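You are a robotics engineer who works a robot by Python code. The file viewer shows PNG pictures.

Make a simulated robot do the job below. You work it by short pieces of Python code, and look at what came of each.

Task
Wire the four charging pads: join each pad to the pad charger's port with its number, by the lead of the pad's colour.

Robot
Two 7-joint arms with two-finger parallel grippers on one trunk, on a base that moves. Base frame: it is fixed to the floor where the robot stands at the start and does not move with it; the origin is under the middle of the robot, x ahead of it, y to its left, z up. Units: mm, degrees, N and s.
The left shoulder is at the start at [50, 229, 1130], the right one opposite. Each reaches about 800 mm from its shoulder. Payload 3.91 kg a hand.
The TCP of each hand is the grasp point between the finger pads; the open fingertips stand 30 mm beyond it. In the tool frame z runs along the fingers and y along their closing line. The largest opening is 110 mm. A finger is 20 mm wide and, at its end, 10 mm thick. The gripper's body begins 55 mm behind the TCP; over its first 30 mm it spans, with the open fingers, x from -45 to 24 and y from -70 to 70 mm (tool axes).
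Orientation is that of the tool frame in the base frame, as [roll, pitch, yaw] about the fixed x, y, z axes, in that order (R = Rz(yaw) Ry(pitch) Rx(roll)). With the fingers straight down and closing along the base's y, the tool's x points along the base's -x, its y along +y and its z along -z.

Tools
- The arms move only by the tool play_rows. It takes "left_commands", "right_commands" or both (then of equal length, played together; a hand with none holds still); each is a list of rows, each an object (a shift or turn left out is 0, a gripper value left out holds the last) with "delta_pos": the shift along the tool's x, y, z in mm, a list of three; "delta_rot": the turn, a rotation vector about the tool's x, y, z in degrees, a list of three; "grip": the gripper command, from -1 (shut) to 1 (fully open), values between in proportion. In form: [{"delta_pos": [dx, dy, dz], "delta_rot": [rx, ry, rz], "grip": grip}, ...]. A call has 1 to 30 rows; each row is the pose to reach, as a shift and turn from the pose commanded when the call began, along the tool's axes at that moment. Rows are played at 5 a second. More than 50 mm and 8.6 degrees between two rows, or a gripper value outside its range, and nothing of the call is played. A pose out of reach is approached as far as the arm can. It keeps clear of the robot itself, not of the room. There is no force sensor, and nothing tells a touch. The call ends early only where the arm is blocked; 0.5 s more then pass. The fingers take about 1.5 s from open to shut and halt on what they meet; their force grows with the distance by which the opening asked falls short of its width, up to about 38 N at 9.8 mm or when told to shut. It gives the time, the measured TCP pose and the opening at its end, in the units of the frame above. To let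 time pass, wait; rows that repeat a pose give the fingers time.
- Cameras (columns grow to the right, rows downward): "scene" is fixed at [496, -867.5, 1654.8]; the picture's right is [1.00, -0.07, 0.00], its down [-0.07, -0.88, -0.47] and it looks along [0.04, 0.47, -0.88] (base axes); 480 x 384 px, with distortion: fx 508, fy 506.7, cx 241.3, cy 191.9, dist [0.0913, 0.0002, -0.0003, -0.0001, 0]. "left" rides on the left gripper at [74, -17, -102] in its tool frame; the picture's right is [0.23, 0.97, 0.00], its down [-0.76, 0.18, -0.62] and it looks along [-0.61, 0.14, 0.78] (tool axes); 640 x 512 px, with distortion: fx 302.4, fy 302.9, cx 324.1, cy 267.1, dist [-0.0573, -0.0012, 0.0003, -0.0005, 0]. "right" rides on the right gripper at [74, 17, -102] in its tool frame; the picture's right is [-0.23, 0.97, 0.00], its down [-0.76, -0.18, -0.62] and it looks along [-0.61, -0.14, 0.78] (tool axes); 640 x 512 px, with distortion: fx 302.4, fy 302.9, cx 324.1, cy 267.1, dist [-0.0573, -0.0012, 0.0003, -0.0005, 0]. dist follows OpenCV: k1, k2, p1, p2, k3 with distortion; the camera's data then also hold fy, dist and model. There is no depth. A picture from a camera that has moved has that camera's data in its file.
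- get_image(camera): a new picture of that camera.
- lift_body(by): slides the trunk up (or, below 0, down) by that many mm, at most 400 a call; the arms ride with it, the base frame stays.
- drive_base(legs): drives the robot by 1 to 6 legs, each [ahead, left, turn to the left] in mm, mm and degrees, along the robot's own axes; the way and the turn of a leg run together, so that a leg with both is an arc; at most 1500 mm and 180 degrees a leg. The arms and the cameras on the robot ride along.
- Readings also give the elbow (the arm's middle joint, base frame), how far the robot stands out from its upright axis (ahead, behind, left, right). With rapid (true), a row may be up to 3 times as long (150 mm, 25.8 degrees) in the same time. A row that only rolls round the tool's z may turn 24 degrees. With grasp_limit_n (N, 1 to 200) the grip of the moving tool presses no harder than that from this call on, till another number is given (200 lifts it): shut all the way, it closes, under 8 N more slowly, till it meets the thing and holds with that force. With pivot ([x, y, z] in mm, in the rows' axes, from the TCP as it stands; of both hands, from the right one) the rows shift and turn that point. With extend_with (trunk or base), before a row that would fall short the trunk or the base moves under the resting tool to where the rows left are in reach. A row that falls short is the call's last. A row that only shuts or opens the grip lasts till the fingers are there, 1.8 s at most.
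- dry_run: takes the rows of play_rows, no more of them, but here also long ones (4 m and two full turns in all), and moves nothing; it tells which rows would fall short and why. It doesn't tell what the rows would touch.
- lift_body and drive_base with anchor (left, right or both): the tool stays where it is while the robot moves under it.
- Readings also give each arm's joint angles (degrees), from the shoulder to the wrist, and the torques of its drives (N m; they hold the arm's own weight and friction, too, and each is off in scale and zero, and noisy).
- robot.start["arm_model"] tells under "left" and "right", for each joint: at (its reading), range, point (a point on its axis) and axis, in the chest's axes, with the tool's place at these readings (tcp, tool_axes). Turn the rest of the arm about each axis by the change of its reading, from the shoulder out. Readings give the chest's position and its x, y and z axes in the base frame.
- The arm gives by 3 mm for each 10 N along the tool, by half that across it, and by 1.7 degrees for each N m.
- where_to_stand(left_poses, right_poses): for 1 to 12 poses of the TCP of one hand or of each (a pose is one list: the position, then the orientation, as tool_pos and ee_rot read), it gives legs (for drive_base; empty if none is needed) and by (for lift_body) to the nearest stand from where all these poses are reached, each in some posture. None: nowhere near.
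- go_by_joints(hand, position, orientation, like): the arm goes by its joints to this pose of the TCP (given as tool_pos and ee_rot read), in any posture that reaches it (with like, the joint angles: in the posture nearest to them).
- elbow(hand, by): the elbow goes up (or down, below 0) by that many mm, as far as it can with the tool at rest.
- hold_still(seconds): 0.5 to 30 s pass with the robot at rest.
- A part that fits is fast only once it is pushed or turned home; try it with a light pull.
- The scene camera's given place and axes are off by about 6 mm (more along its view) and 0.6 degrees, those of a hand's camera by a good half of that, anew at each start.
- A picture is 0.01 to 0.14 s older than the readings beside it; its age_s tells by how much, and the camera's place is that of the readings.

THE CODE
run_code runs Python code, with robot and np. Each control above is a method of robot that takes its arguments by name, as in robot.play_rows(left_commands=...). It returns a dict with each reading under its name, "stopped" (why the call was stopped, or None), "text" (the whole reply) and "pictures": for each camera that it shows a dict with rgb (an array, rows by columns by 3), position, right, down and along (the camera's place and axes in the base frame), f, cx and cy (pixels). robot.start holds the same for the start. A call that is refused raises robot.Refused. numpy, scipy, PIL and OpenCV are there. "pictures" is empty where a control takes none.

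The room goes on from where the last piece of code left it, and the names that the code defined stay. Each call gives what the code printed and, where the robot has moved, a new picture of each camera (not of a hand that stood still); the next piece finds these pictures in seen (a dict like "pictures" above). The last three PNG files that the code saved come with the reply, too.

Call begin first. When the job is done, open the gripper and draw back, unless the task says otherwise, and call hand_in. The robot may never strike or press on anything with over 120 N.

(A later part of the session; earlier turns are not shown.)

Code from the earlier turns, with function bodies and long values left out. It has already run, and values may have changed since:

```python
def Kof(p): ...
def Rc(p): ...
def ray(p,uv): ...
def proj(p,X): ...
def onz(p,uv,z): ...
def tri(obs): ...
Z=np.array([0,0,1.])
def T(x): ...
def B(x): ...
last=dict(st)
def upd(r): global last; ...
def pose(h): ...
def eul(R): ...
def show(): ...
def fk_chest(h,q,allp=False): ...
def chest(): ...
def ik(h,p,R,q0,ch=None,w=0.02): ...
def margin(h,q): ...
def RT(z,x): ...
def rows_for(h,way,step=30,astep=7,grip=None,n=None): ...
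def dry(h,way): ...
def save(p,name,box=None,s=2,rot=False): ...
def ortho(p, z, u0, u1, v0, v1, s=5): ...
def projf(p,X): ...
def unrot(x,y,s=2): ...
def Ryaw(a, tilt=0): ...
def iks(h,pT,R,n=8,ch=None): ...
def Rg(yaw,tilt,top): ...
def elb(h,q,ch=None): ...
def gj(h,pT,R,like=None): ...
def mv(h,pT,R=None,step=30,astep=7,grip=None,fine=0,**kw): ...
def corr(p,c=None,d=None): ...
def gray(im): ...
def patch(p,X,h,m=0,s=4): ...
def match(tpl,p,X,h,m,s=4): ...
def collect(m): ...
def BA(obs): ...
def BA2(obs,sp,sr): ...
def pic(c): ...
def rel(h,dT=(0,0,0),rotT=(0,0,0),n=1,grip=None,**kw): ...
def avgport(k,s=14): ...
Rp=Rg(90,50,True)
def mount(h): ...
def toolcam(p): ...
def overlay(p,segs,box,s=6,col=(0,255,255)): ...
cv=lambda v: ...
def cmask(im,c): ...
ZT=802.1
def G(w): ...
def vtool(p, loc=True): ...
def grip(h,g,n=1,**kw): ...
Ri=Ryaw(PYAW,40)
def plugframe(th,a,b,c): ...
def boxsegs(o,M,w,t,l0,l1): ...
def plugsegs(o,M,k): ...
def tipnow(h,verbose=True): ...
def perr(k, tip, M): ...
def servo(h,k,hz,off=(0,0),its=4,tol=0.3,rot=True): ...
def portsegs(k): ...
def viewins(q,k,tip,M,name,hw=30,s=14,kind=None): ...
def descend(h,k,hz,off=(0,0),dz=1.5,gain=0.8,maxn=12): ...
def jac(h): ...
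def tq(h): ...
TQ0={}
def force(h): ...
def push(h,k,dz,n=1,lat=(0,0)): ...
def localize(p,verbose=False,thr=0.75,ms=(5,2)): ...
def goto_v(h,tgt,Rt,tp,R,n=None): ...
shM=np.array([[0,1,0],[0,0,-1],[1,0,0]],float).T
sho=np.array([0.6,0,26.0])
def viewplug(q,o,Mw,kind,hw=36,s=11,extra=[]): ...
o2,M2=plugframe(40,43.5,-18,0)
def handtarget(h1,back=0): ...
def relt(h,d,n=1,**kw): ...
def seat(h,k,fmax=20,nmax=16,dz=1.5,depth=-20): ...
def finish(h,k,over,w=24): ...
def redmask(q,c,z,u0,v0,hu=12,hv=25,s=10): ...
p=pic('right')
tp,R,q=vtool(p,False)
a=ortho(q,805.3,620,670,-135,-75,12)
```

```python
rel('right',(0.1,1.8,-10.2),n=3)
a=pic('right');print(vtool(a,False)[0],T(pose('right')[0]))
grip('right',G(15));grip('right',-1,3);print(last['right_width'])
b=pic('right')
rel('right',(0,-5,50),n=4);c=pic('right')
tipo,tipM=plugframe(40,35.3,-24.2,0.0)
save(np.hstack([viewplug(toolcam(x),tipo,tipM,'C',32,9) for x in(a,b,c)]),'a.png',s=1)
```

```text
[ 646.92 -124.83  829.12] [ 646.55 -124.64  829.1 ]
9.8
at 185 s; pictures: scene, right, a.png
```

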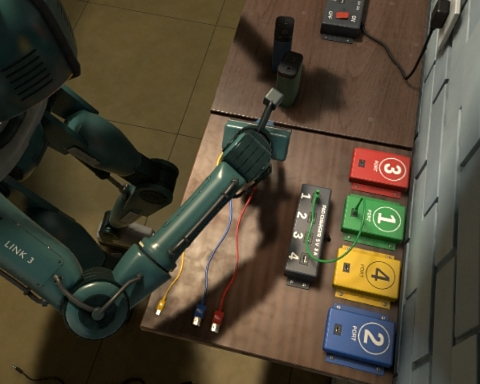

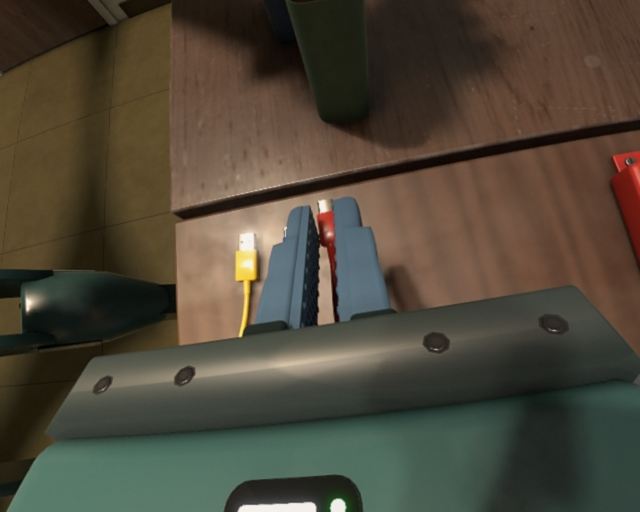

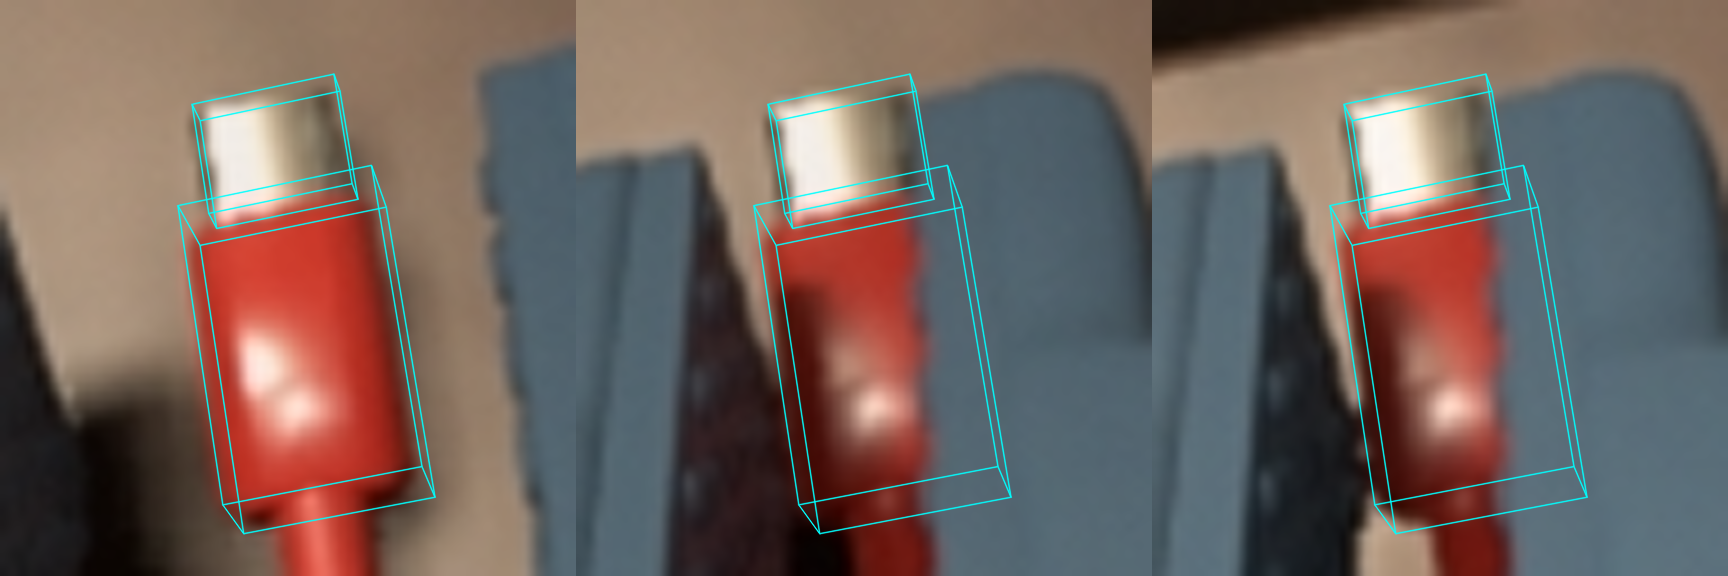

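```python
mv('right',[660,-160,960],Rp,step=20)
mv('right',[770,-150,960],Ri,step=20,astep=6)
mv('right',[812,-128,890],Ri,step=15);show()
TQ0.pop('right',None)
tip,M,p,q=servo('right','r',8,off=(0.4,0.35),its=1)
_=viewins(q,'r',tip,M,'b.png',s=10)
```

```text
left T [ 641.69  110.61 1091.3 ] z [ 0.61 -0.22 -0.76] x [-0.72  0.26 -0.65] w 24.3 q [68.2, 79.9, -43.9, 123.6, 84.8, -75.5, 23.2] elb [ 316.24  330.28 1119.2 ]
right T [ 813.24 -127.89  891.1 ] z [ 0.64 -0.01 -0.77] x [-0.77  0.01 -0.64] w 9.8 q [80.7, -3.7, -94.4, 61.7, 44.6, -69.5, 77.1] elb [ 555.66 -389.1  1078.  ]
base [131.9, -250.8, -16.9] chest [ 200.29 -203.78 1128.9 ] t 193.0
  tip [-2.49 -1.27 32.3 ] rot [-0.03 -0.15  0.14] n 7
  tip [-0.27  0.85  9.29] rot [-0.04 -0.11  0.08] n 4
at 194 s; pictures: scene, right, b.png
```

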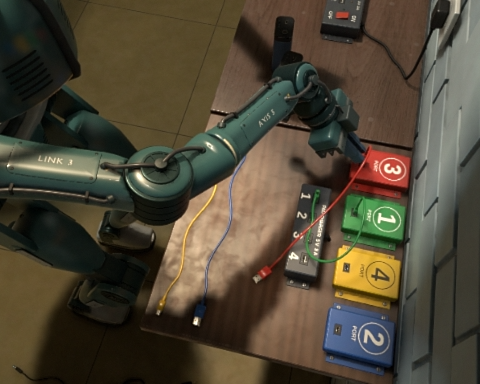

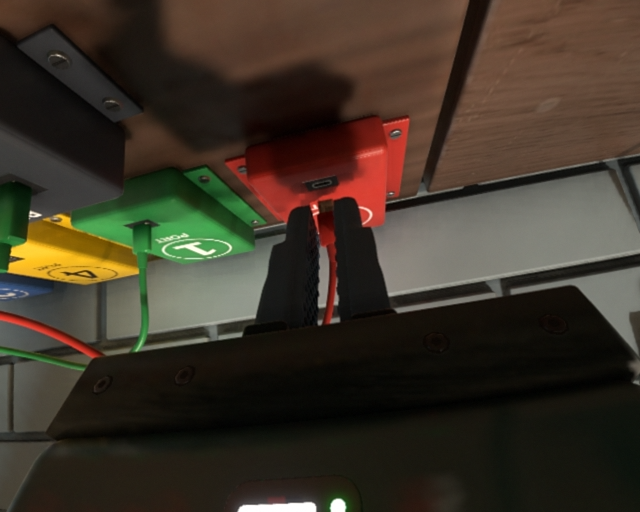

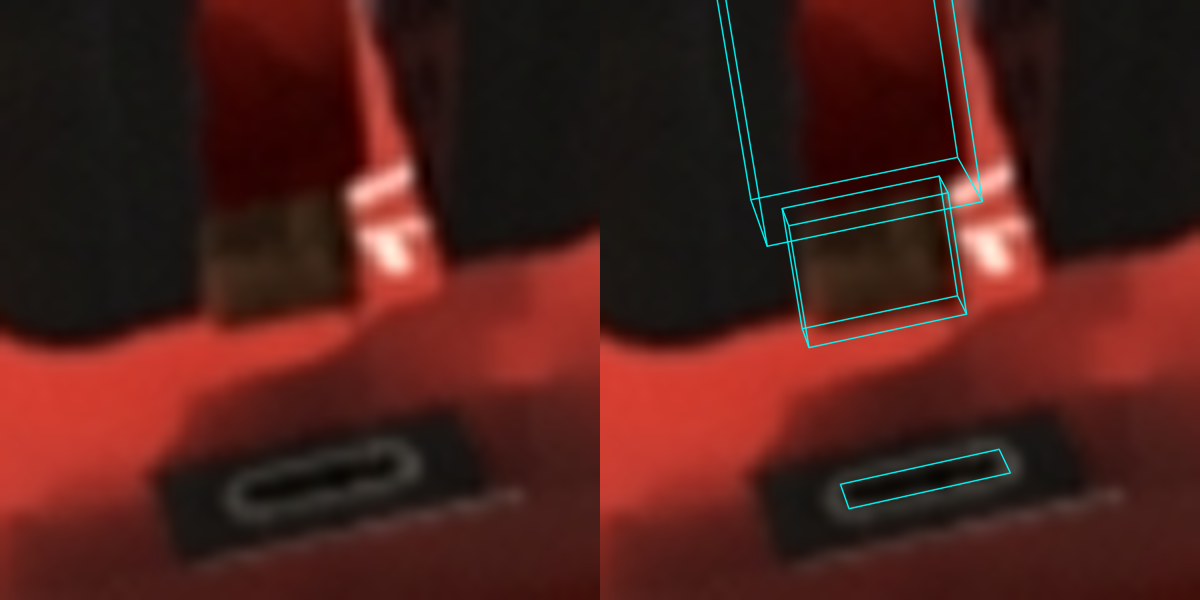

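```python
tip,M,q,e=descend('right','r',1.0,off=(0.4,0.3),gain=0.6)
TQ0['right']=tq('right')
_=viewins(q,'r',tip,M,'a.png',s=10)
localize(pic('right'),True);
```

```text
start [-0.36  0.77  9.26] [-0.02 -0.15  0.08] 5
  push 1.5 [ 0.5 -0.3] tip [-0.1  -0.15  7.76] rot [-0.04 -0.2   0.09] 4 F 
  push 1.5 [0.3 0.3] tip [0.19 0.4  5.35] rot [ 0.01 -0.26  0.18] 4 F 
  push 1.5 [ 0.1 -0.1] tip [ 1.35 -0.36  4.35] rot [-0.04 -0.2   0.17] 4 F 
  push 1.5 [-0.6  0.4] tip [0.02 0.63 2.66] rot [-0.02 -0.26  0.14] 3 F 
  push 1.5 [ 0.2 -0.2] tip [-0.68  0.84  2.12] rot [-0.11 -0.21  0.05] 3 F 
  push 1.1 [ 0.6 -0.3] tip [0.39 0.33 0.09] rot [ 0.01 -0.25  0.12] 3 F 
loc ['gP', 'gD', 'yD'] [ 0.83 -0.81  1.35] [-0.06  0.01 -0.02]
at 198 s; pictures: scene, right, a.png
```

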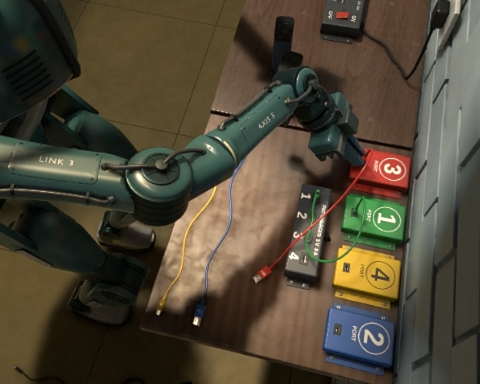

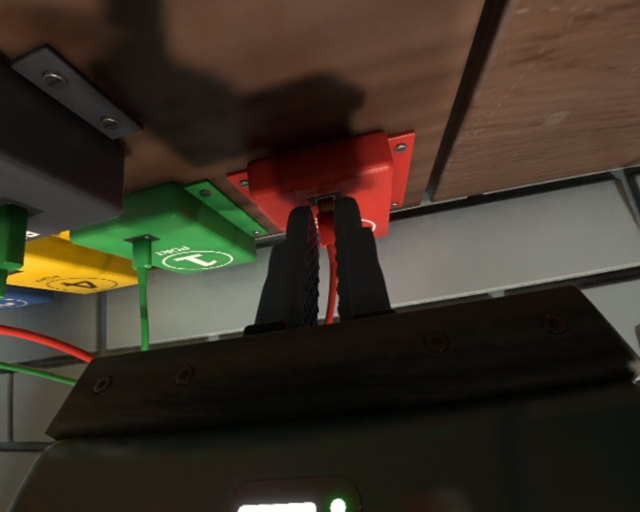

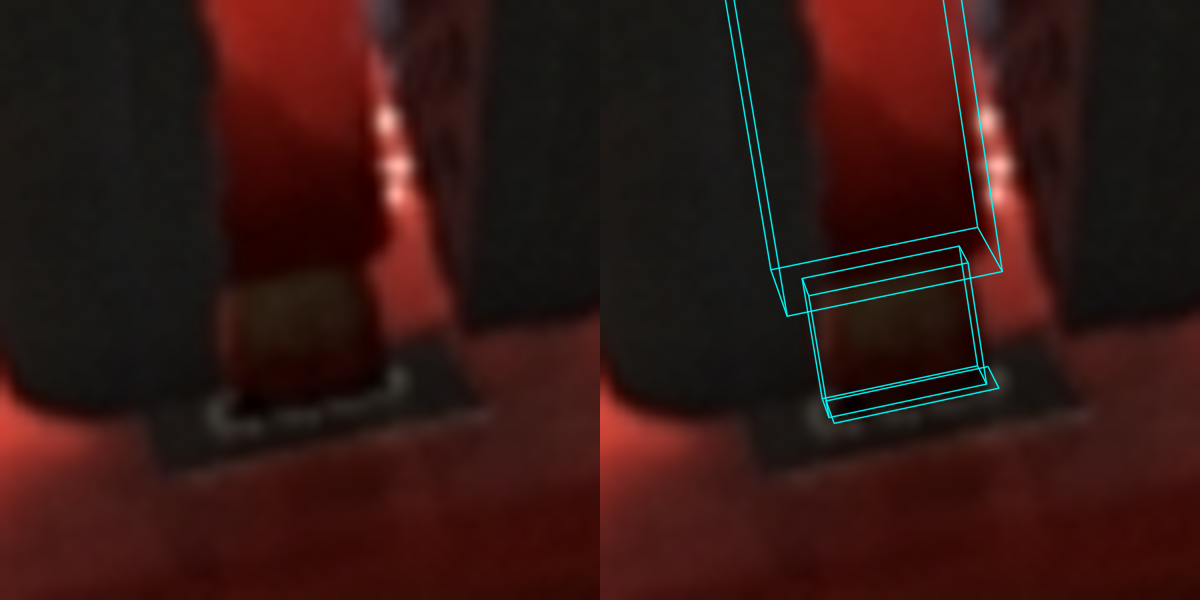

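```python
tip,M,q,e=seat('right','r',fmax=11.5,nmax=7)
_=viewins(q,'r',tip,M,'a.png',s=10)
```

```text
push 1.5 [0 0] tip [ 0.63  0.49 -0.49] rot [-0.04 -0.09  0.2 ] 3 F [-2. -1. -1.]
  push 1.5 [0 0] tip [ 0.47  0.32 -0.8 ] rot [-0.09 -0.    0.05] 3 F [-3. -3. -1.]
  push 1.5 [0 0] tip [ 0.81  0.37 -1.46] rot [-0.01  0.09  0.2 ] 3 F [-0. -2. -4.]
  push 1.5 [0 0] tip [-0.47  0.91 -1.03] rot [-0.13  0.07 -0.04] 3 F [-3. -3. -4.]
  push 1.5 [0 0] tip [ 0.43  0.47 -2.55] rot [-0.01  0.41  0.11] 3 F [-3. -1. -6.]
  push 1.5 [0 0] tip [-0.14  0.76 -2.7 ] rot [ 0.12  0.63 -0.4 ] 3 F [-1.  1. -9.]
  push 1.5 [0 0] tip [ 0.16  0.6  -3.22] rot [ 0.26  0.84 -0.16] 3 F [ -1.   0. -10.]
at 202 s; pictures: scene, right, a.png
```

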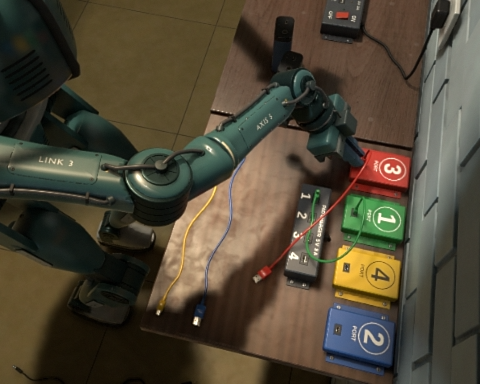

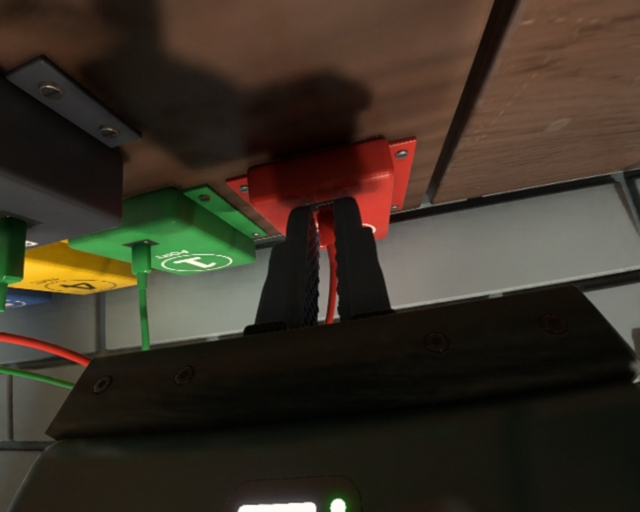

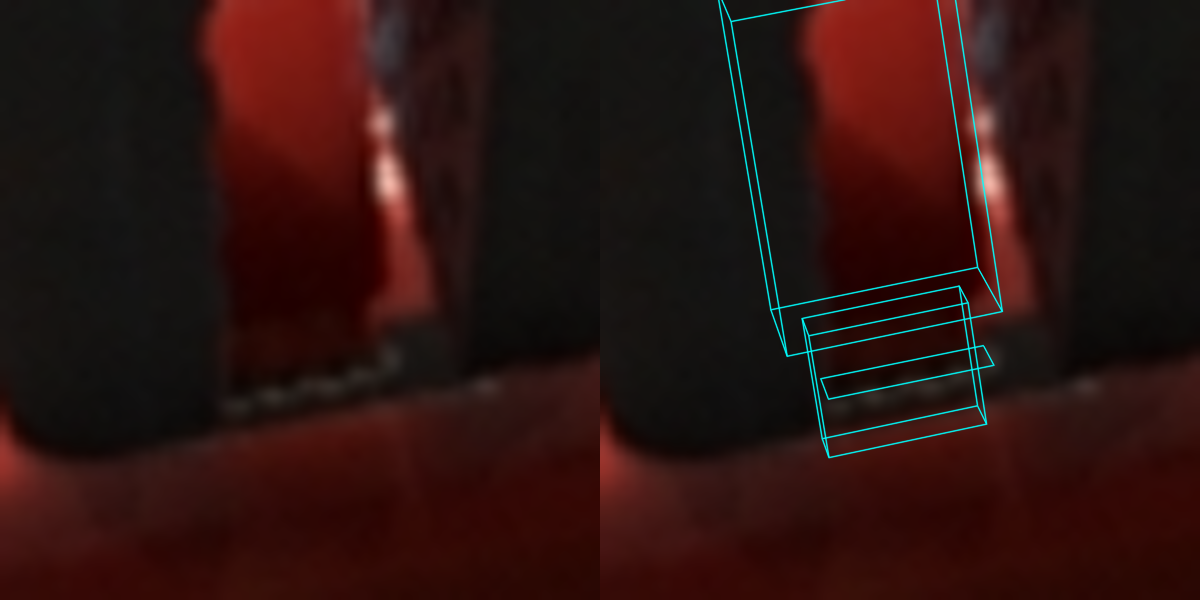

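```python
tip,M,q,e=seat('right','r',fmax=17,nmax=9,depth=-6.0)
_=viewins(q,'r',tip,M,'a.png',s=10)
```

```text
push 1.5 [0 0] tip [-0.41  0.94 -3.51] rot [ 0.24  0.98 -0.21] 2 F [ -0.   1. -12.]
  push 1.5 [0 0] tip [ 0.08  0.83 -6.61] rot [ 0.31  0.76 -0.24] 3 F [-0.  0. -9.]
  push 1.5 [0 0] tip [-0.19  0.97 -6.77] rot [ 0.19  0.83 -0.29] 2 F [ -0.  -1. -11.]
  push 1.5 [0 0] tip [ 0.03  0.8  -6.87] rot [ 0.16  0.85 -0.31] 2 F [  0.  -0. -13.]
at 203 s; pictures: scene, right, a.png
```

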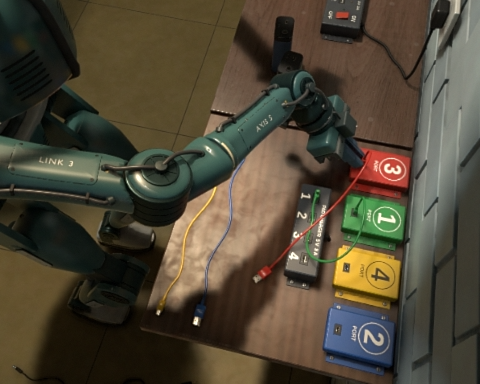

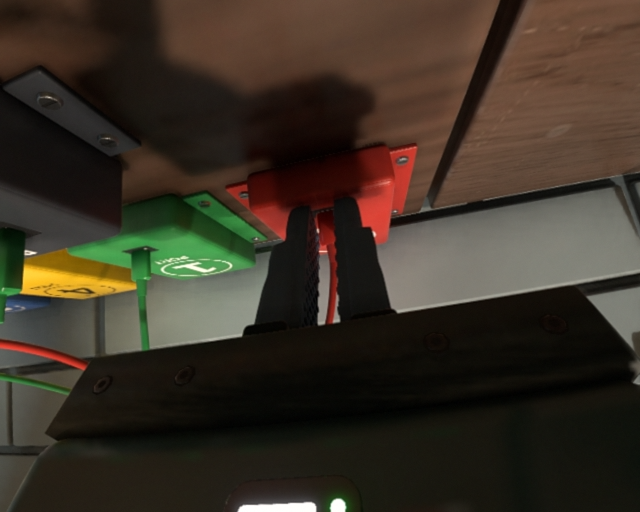

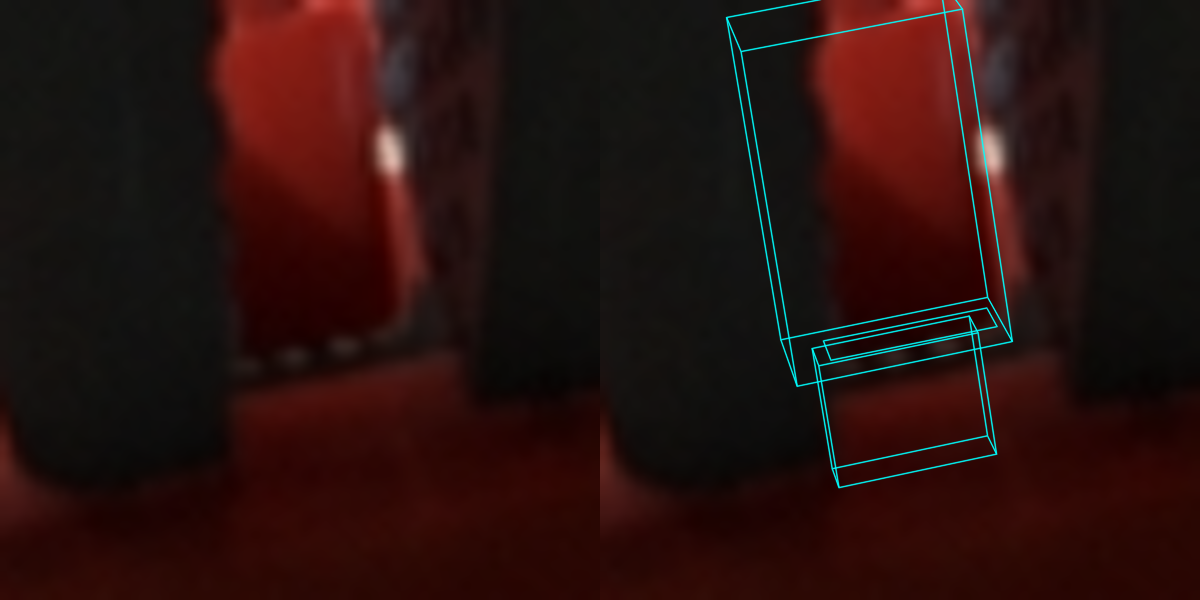

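```python
push('right','r',-9,n=3)
grip('right',G(17),2)
push('right','r',-2.5,lat=(1.5,0))
grip('right',-1,3);print(last['right_width'])
a=pic('right');TQ0['right']=tq('right')
for i in range(5):
    tip,M,q,e=push('right','r',2.2)
    if force('right')[2]<-14:break
b=pic('right')
save(np.hstack([x['rgb'][180:250,295:355][::-1,::-1] for x in(a,b)]),'a.png',s=12)
```

```text
push -9.0 [0 0] tip [ 0.1   0.87 -6.81] rot [ 0.14  0.15 -0.37] 3 F [-4. -4.  2.]
  push -2.5 [1.5 0. ] tip [ 0.93 -0.5  -3.71] rot [ 0.04  0.08 -0.4 ] 3 F [-5. -3.  3.]
9.8
  push 2.2 [0 0] tip [ 1.75 -0.28 -3.63] rot [ 0.01  0.33 -0.29] 3 F [ 2.  2. -5.]
  push 2.2 [0 0] tip [ 0.95 -0.19 -3.63] rot [ 0.05  0.63 -0.46] 2 F [ 3.  3. -9.]
  push 2.2 [0 0] tip [ 1.52 -0.08 -3.82] rot [ 0.03  0.82 -0.35] 3 F [  3.   3. -12.]
  push 2.2 [0 0] tip [ 1.26  0.47 -4.03] rot [ 0.07  1.1  -0.41] 3 F [  2.   1. -13.]
  push 2.2 [0 0] tip [ 1.1   0.64 -4.46] rot [ 0.14  1.31 -0.44] 2 F [  5.   4. -18.]
at 209 s; pictures: scene, a.png
```

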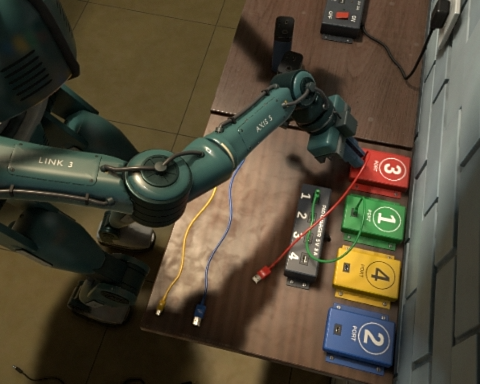

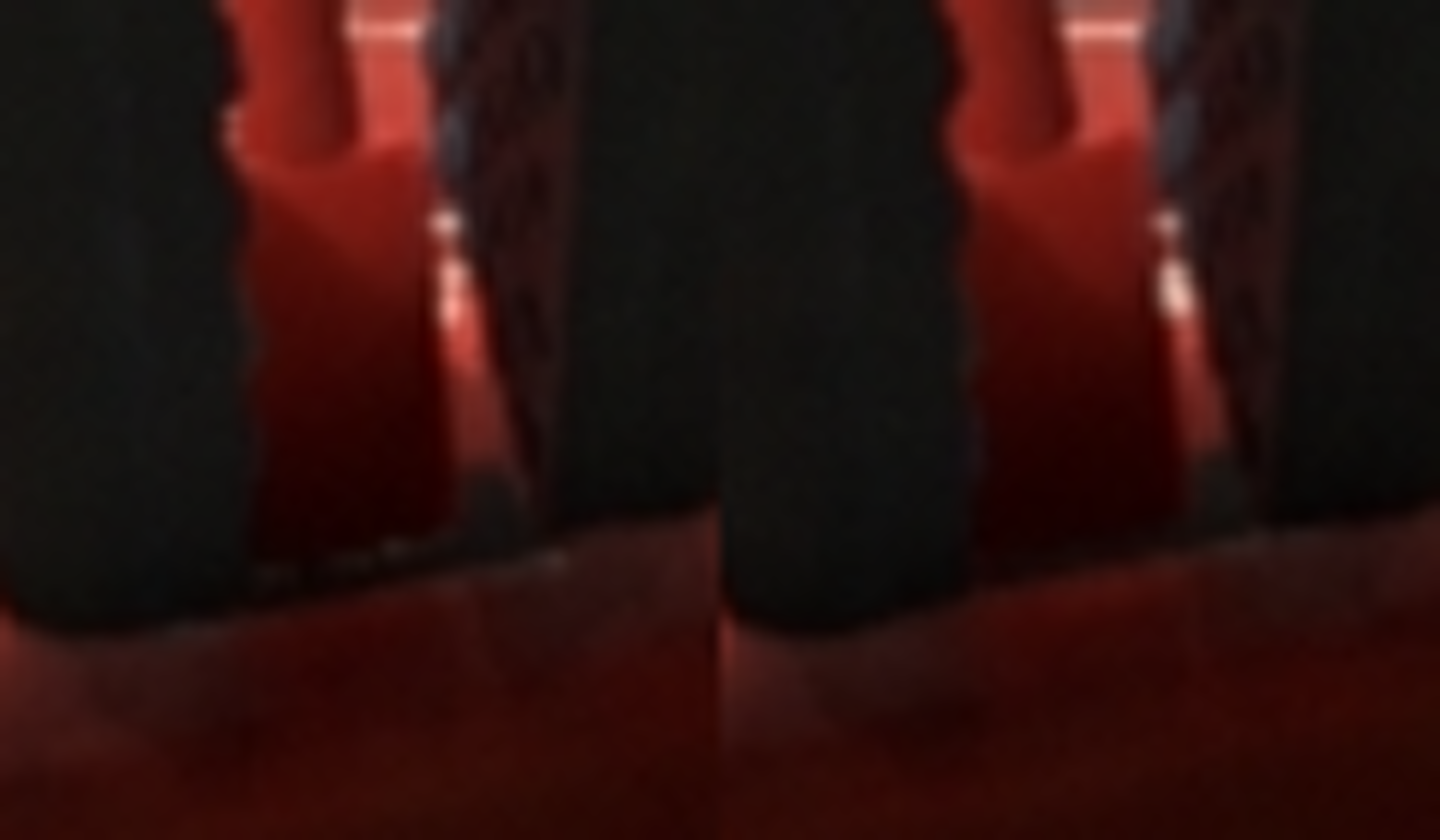

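```python
finish('right','r',10)
p=pic('right');save(p,'a.png',box=(100,110,400,290),s=5,rot=True)
mv('right',[690,-150,980],Ri)
sc=pic('scene');save(sc,'b.png',box=(200,130,420,320),s=6)
```

```text
push -10.0 [0 0] tip [-1.09  3.22 -7.13] rot [ 0.03  0.34 -0.4 ] 0 F [ 1.  2. -2.]
  push -3.5 [0 0] tip [ 1.41  0.62 -4.41] rot [-0.   -0.02 -0.55] 2 F [1. 0. 3.]
  push 11.5 [0 0] tip [ 0.98  0.89 -4.05] rot [ 0.02  0.99 -0.4 ] 2 F [  3.   3. -14.]
  push -7.5 [0 0] tip [ 0.8   1.05 -3.96] rot [-0.04  0.31 -0.54] 3 F [ 2.  1. -3.]
at 215 s; pictures: scene, right, a.png, b.png
```

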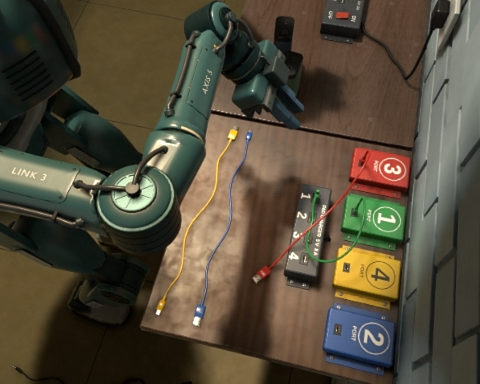

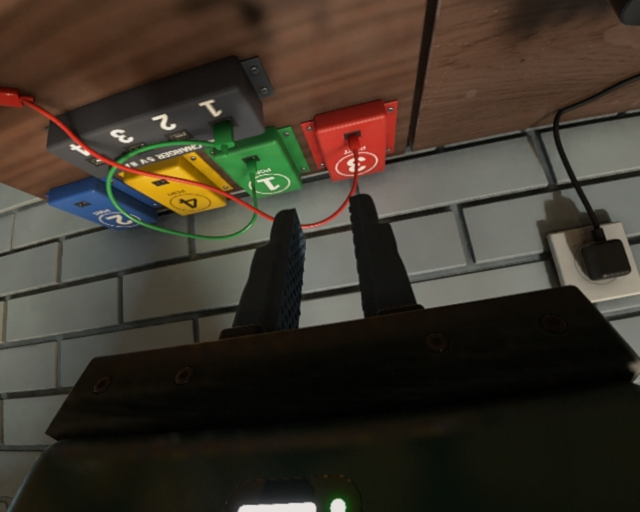

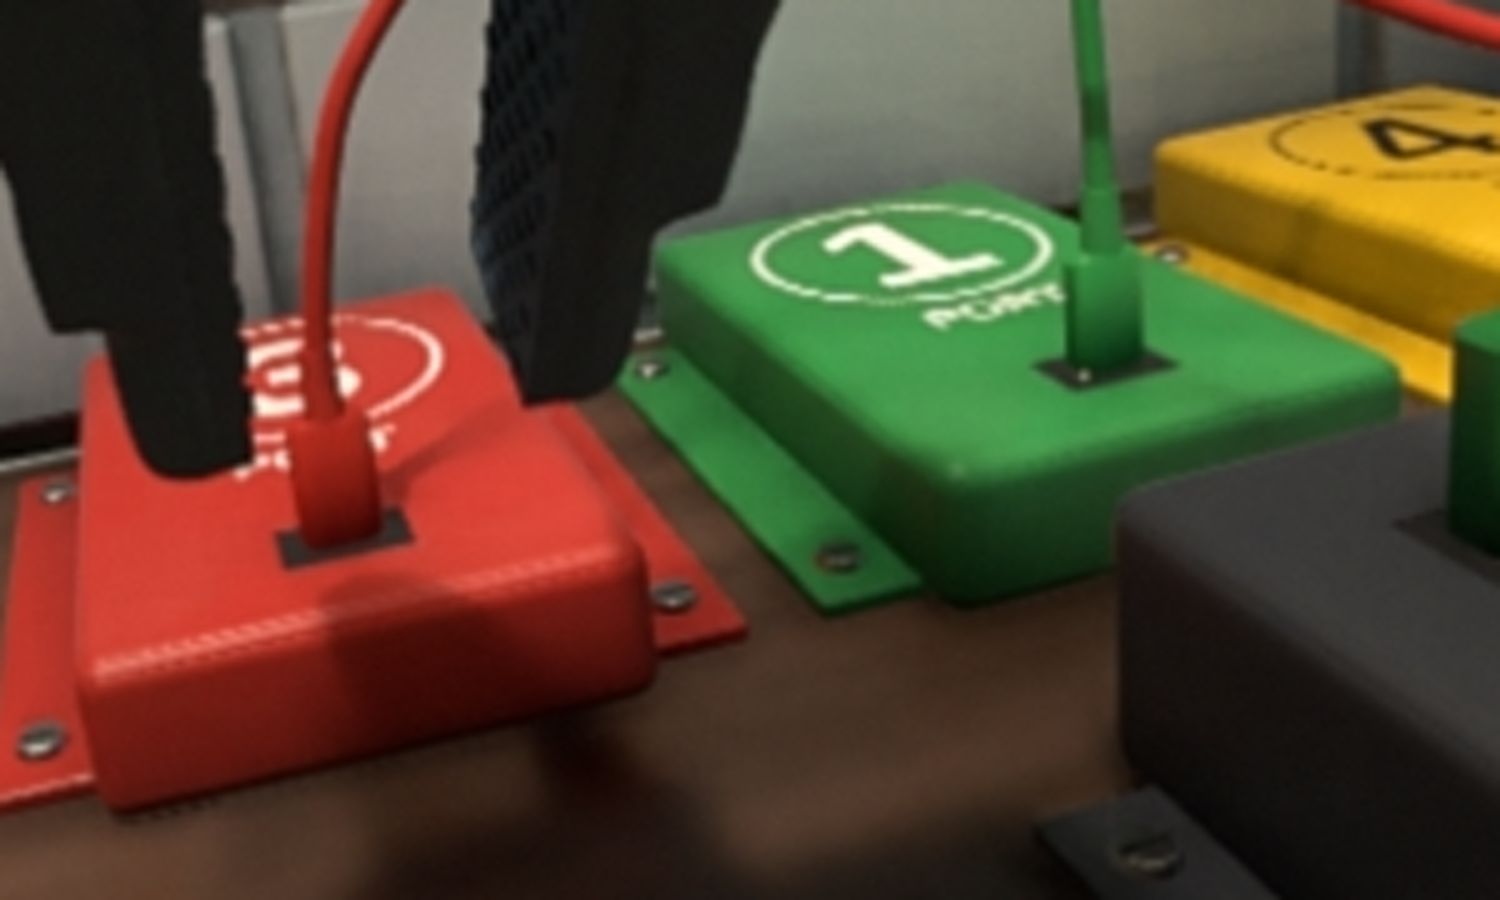

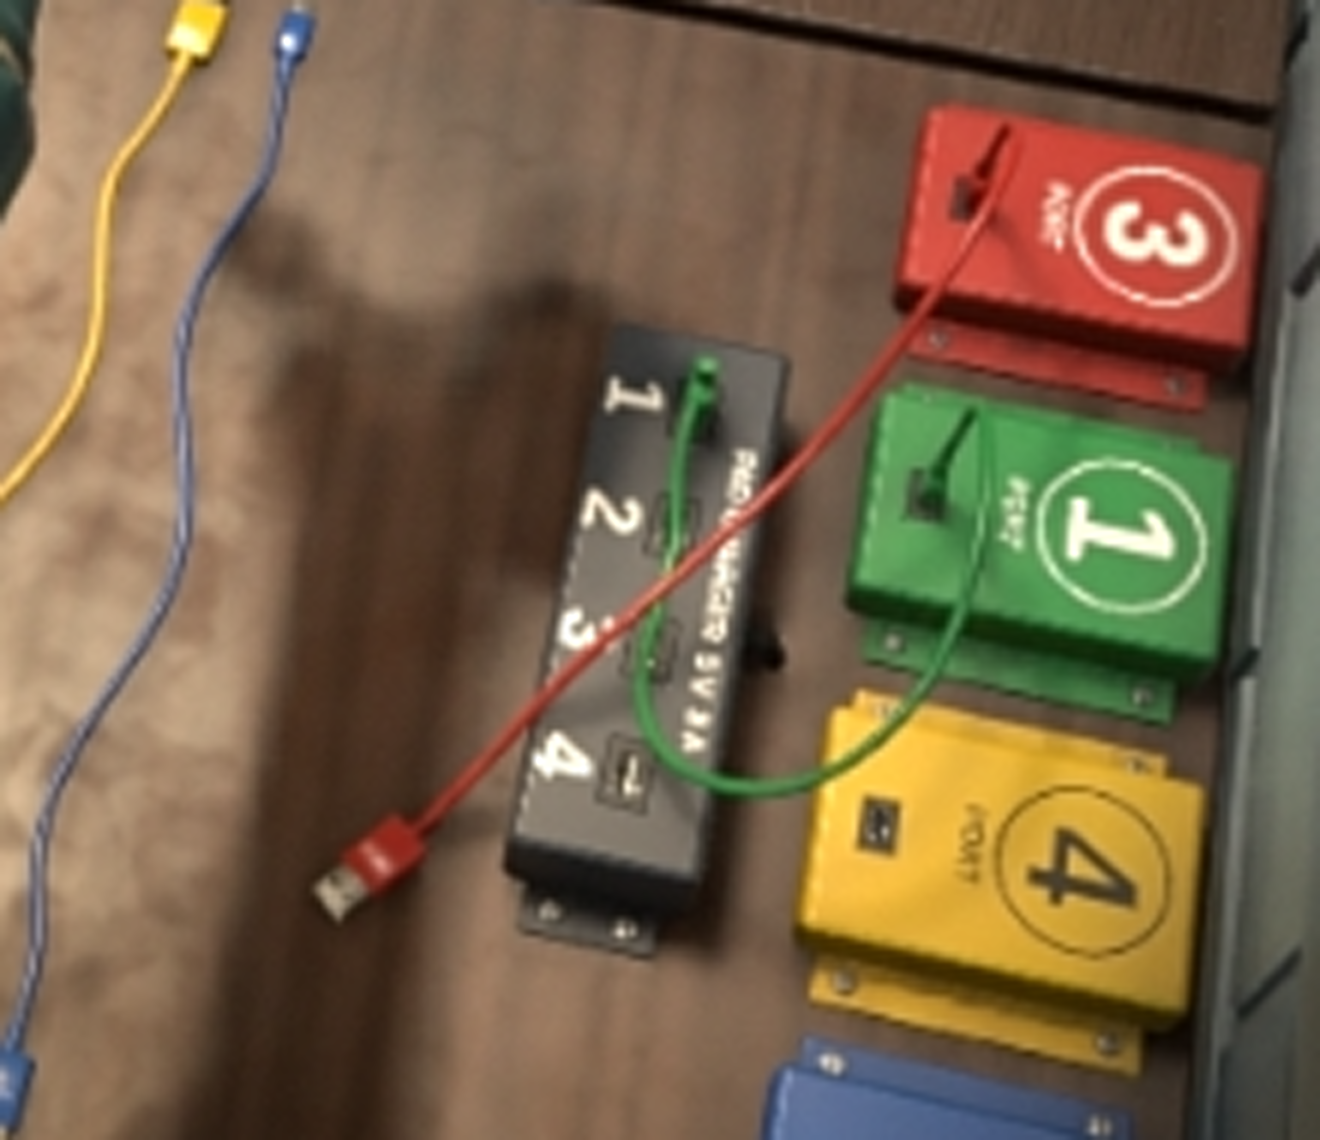

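```python
mv('right',[680,-280,1020],Ryaw(30,25))
r=upd(robot.drive_base(legs=[[0,-85,0]]))
X=T(onz(sc,(200+335/6,130+895/6),806));X2=T(onz(sc,(200+405/6,130+835/6),806));print(X,X2)
Rv=Ryaw(60,0)
mv('right',[680,-385,900],Rv,grip=G(30));show()
p=pic('right');tp,R,q=vtool(p);print(tp,localize(p,True)[2])
save(ortho(q,806,655,730,-415,-335,12),'a.png',s=1)
```

```text
[ 693.7  -393.82  806.  ] [ 709.61 -371.35  806.  ]
left T [ 643.69   26.26 1091.7 ] z [ 0.61 -0.21 -0.76] x [-0.72  0.26 -0.65] w 24.3 q [69.3, 80.1, -45.3, 123.6, 84.9, -75.2, 23.3] elb [ 314.74  245.04 1118.6 ]
right T [ 677.91 -386.2   900.3 ] z [-0.01  0.   -1.  ] x [-0.5  -0.87 -0.  ] w 29.7 q [85.2, 29.1, -90.9, 93.1, 85.9, -86.9, 4.4] elb [ 535.83 -649.38 1107.2 ]
base [101.0, -336.7, -17.0] chest [ 200.98 -288.96 1129.9 ] t 220.0
loc ['d3', 'bP', 'bS'] [ 1.24  1.37 -0.67] [-0.05  0.11 -0.06]
[ 678.13 -385.71  898.61] 3
at 220 s; pictures: scene, right, left, a.png
```

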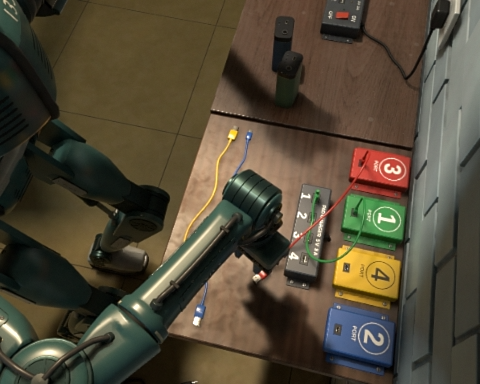

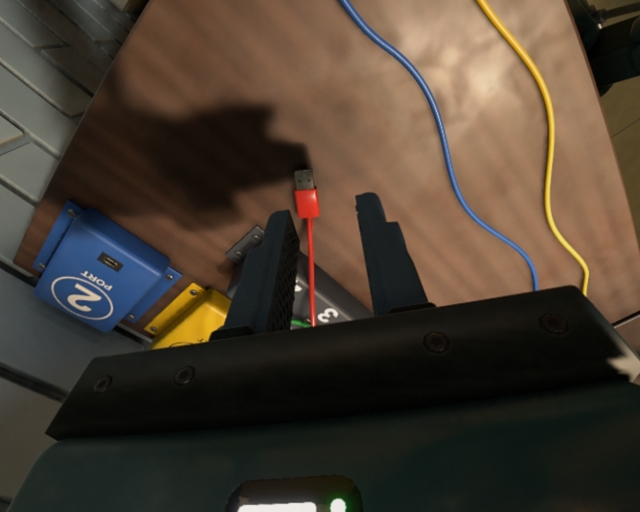

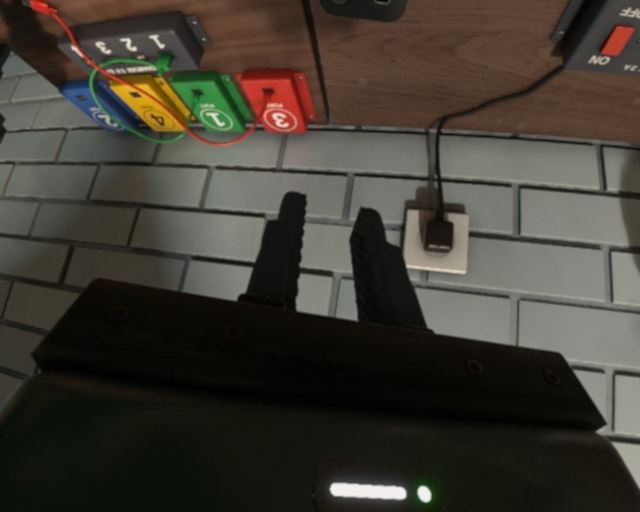

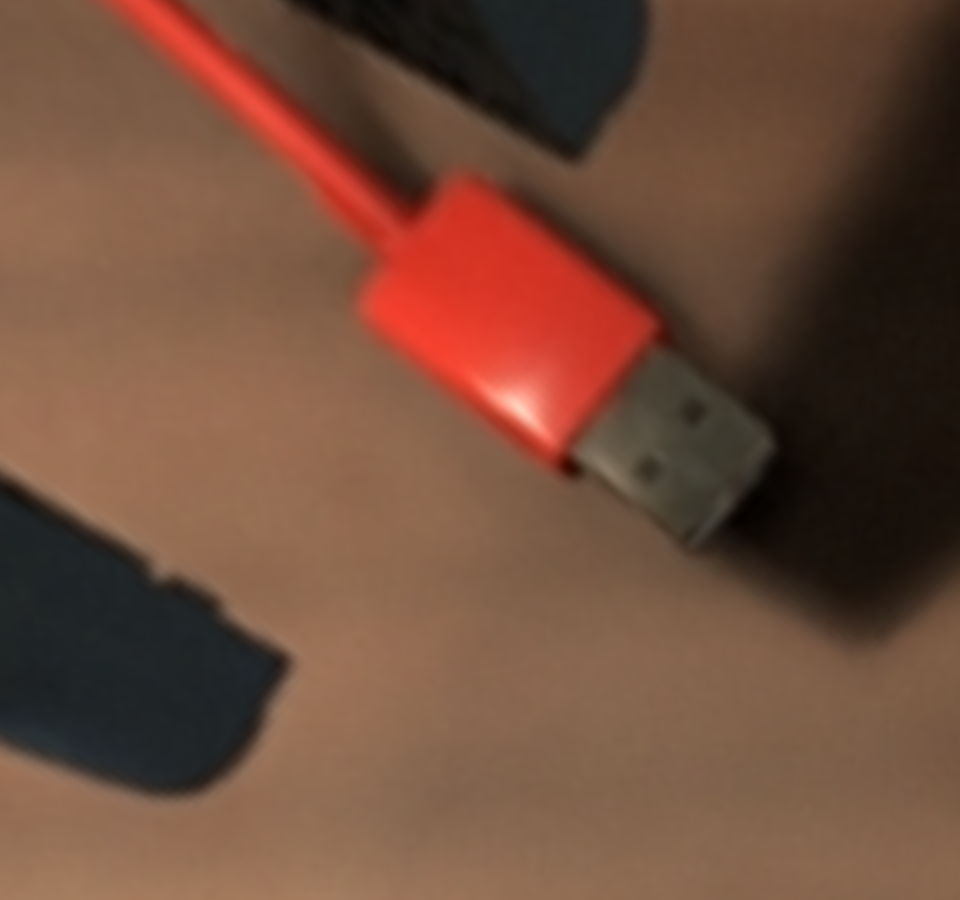

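```python
Rv=Ryaw(51,0)
goto_v('right',[689.0,-395.6,846],Rv,tp,R)
p=pic('right');tp,R,q=vtool(p);print(tp,T(pose('right')[0]),localize(p)[2])
def shellview(p,q,tp,R,s=9):
    # model of a plug lying on the table straight under the planned grasp
    o=B(tp)+R@np.array([0.6,0,0]);o[2]=ZT+4
    return viewplug(q,o,R@shM,'A',48,s)
def toolortho(q,tp,R,z,s=12,h=25):
    # top view in the tool's heading: image up = plug direction
    pd=T(R[:,0]).copy();pd[2]=0
    if np.linalg.norm(pd)<.3: pd=T(R[:,2]).copy();pd[2]=0
    pd/=np.linalg.norm(pd);rt=np.cross(pd,Z)
    return pd,rt
save(shellview(p,q,tp,R),'a.png',s=1)
```

```text
[ 689.28 -395.67  847.46] [ 690.22 -396.25  847.4 ] 0
at 221 s; pictures: scene, right, a.png
```

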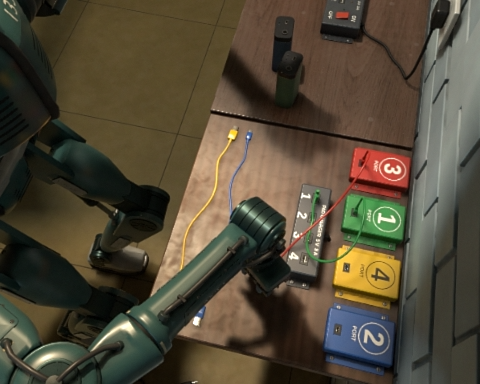

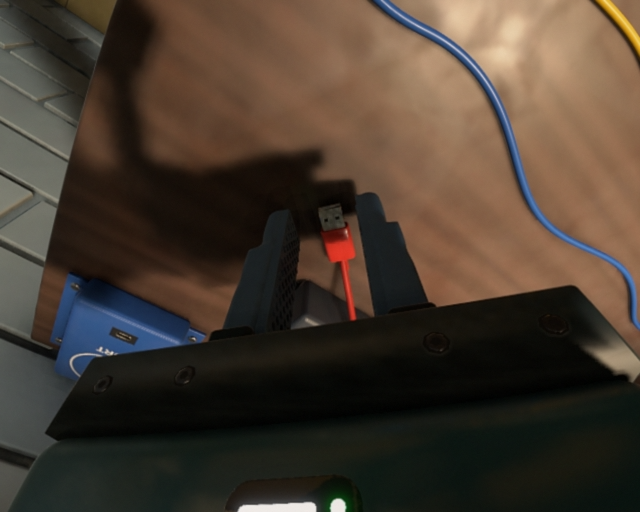

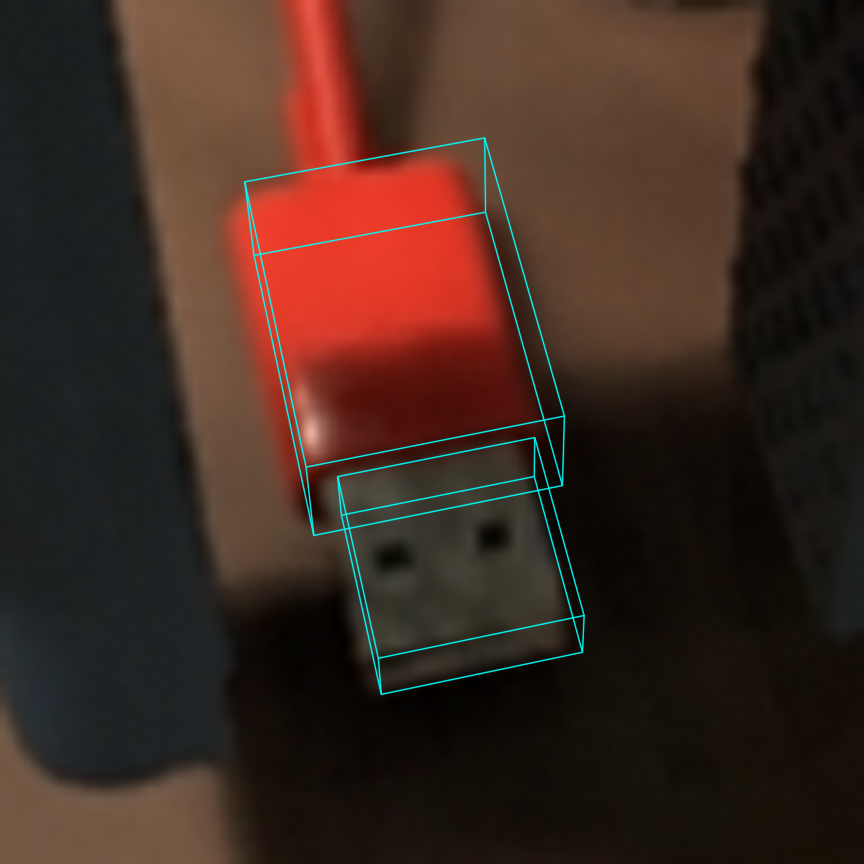

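```python
relt('right',(0,0.9,14.6),n=3)
a=pic('right')
grip('right',G(17));grip('right',-1,3);print(last['right_width'])
b=pic('right')
rel('right',(5,10,40),n=4);c=pic('right');print(last['right_width'])
save(np.hstack([viewplug(toolcam(x),sho,shM,'A',44,6) for x in(a,b,c)]),'a.png',s=1)
mv('right',[680,-330,930],Ryaw(80,35),step=20,astep=6)
mv('right',[665,-290,905],Ryaw(95,65),step=15,astep=5)
mv('left',[640,-100,1040],Ryaw(-85,60))
mv('left',[655,-180,960],Ryaw(-85,65),grip=G(22));show()
```

```text
11.1
11.1
left T [ 656.3  -178.51  959.4 ] z [ 0.08 -0.9  -0.42] x [-0.03  0.42 -0.91] w 22.4 q [48.2, 52.2, -51.5, 104.4, 117.5, -54.4, -57.2] elb [ 405.42  173.82 1002.9 ]
right T [ 664.6  -290.34  906.2 ] z [-0.08  0.9  -0.42] x [ 0.03 -0.42 -0.91] w 11.1 q [54.2, 35.2, -65.0, 91.4, 116.7, -52.5, -64.4] elb [ 471.56 -680.26  981.1 ]
base [101.0, -336.7, -17.0] chest [ 200.31 -289.17 1127.7 ] t 232.7
at 233 s; pictures: scene, right, left, a.png
```

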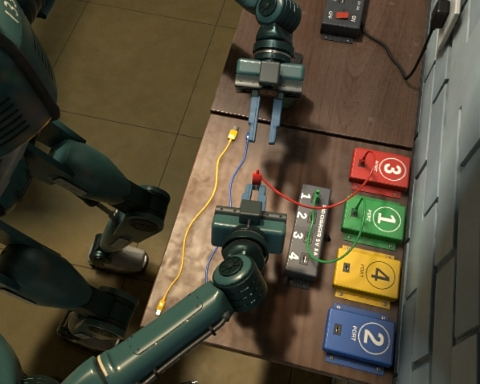

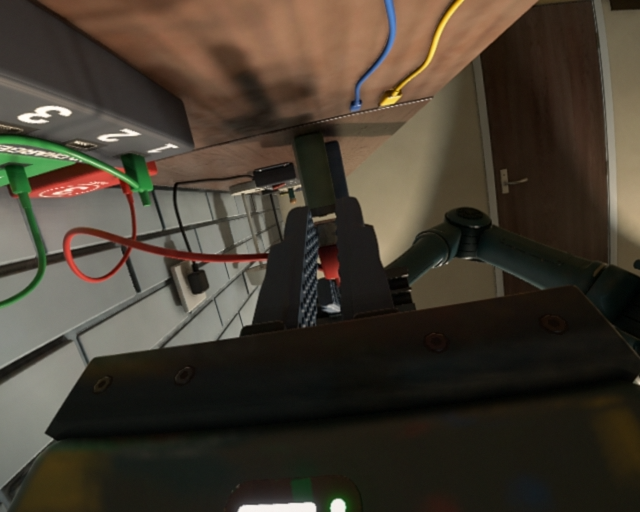

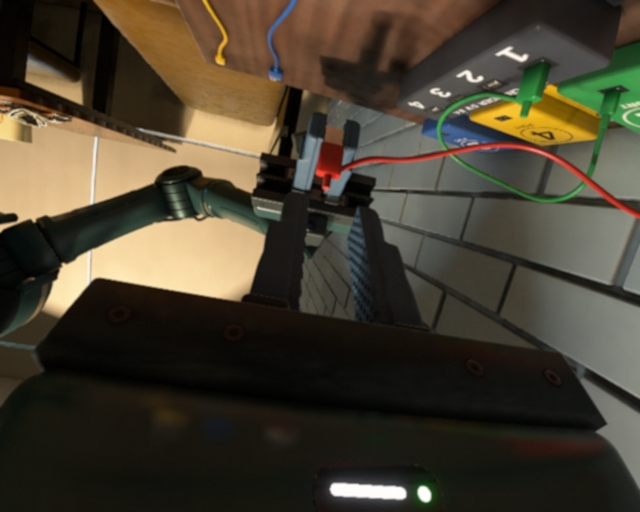

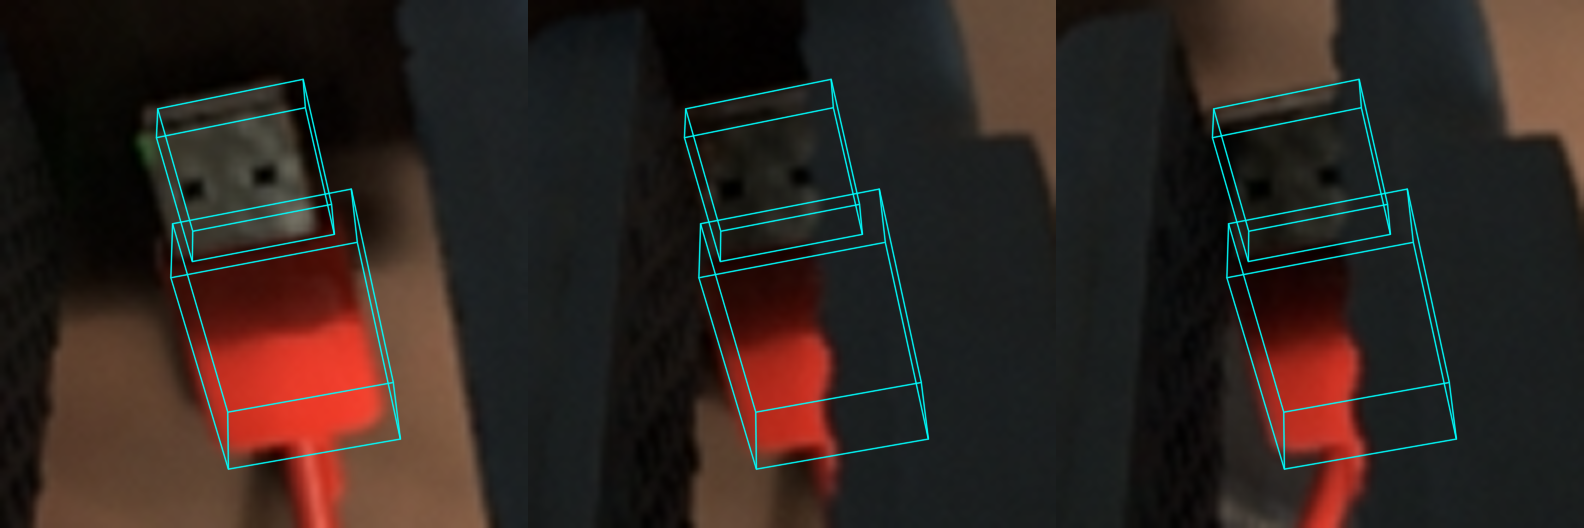

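```python
def approach(h1,h2,backs):
    for bk in backs:
        pl=pic(h2);tpl,Rl_,ql=vtool(pl);t2,R2,o,Mw,qr=handtarget(h1,bk)
        goto_v(h2,t2,R2,tpl,Rl_)
    pl=pic(h2);tpl,Rl_,ql=vtool(pl);t2,R2,o,Mw,qr=handtarget(h1,backs[-1]);print('err',R2.T@B(tpl-t2),localize(pl)[2],localize(pic(h1))[2])
    return pl,ql,o,Mw
pl,ql,o,Mw=approach('right','left',[30,14])
oo=o2+np.array([0,0,14.])
save(np.hstack([viewplug(ql,o,Mw,'A',55,7),viewplug(toolcam(pl),oo,M2,'A',55,7)[::-1,::-1]]),'a.png',s=1)
sc=pic('scene');save(sc,'b.png',box=(220,135,300,215),s=10)
```

```text
err [ 1.77 -0.16 -0.63] 2 3
at 235 s; pictures: scene, left, a.png, b.png
```

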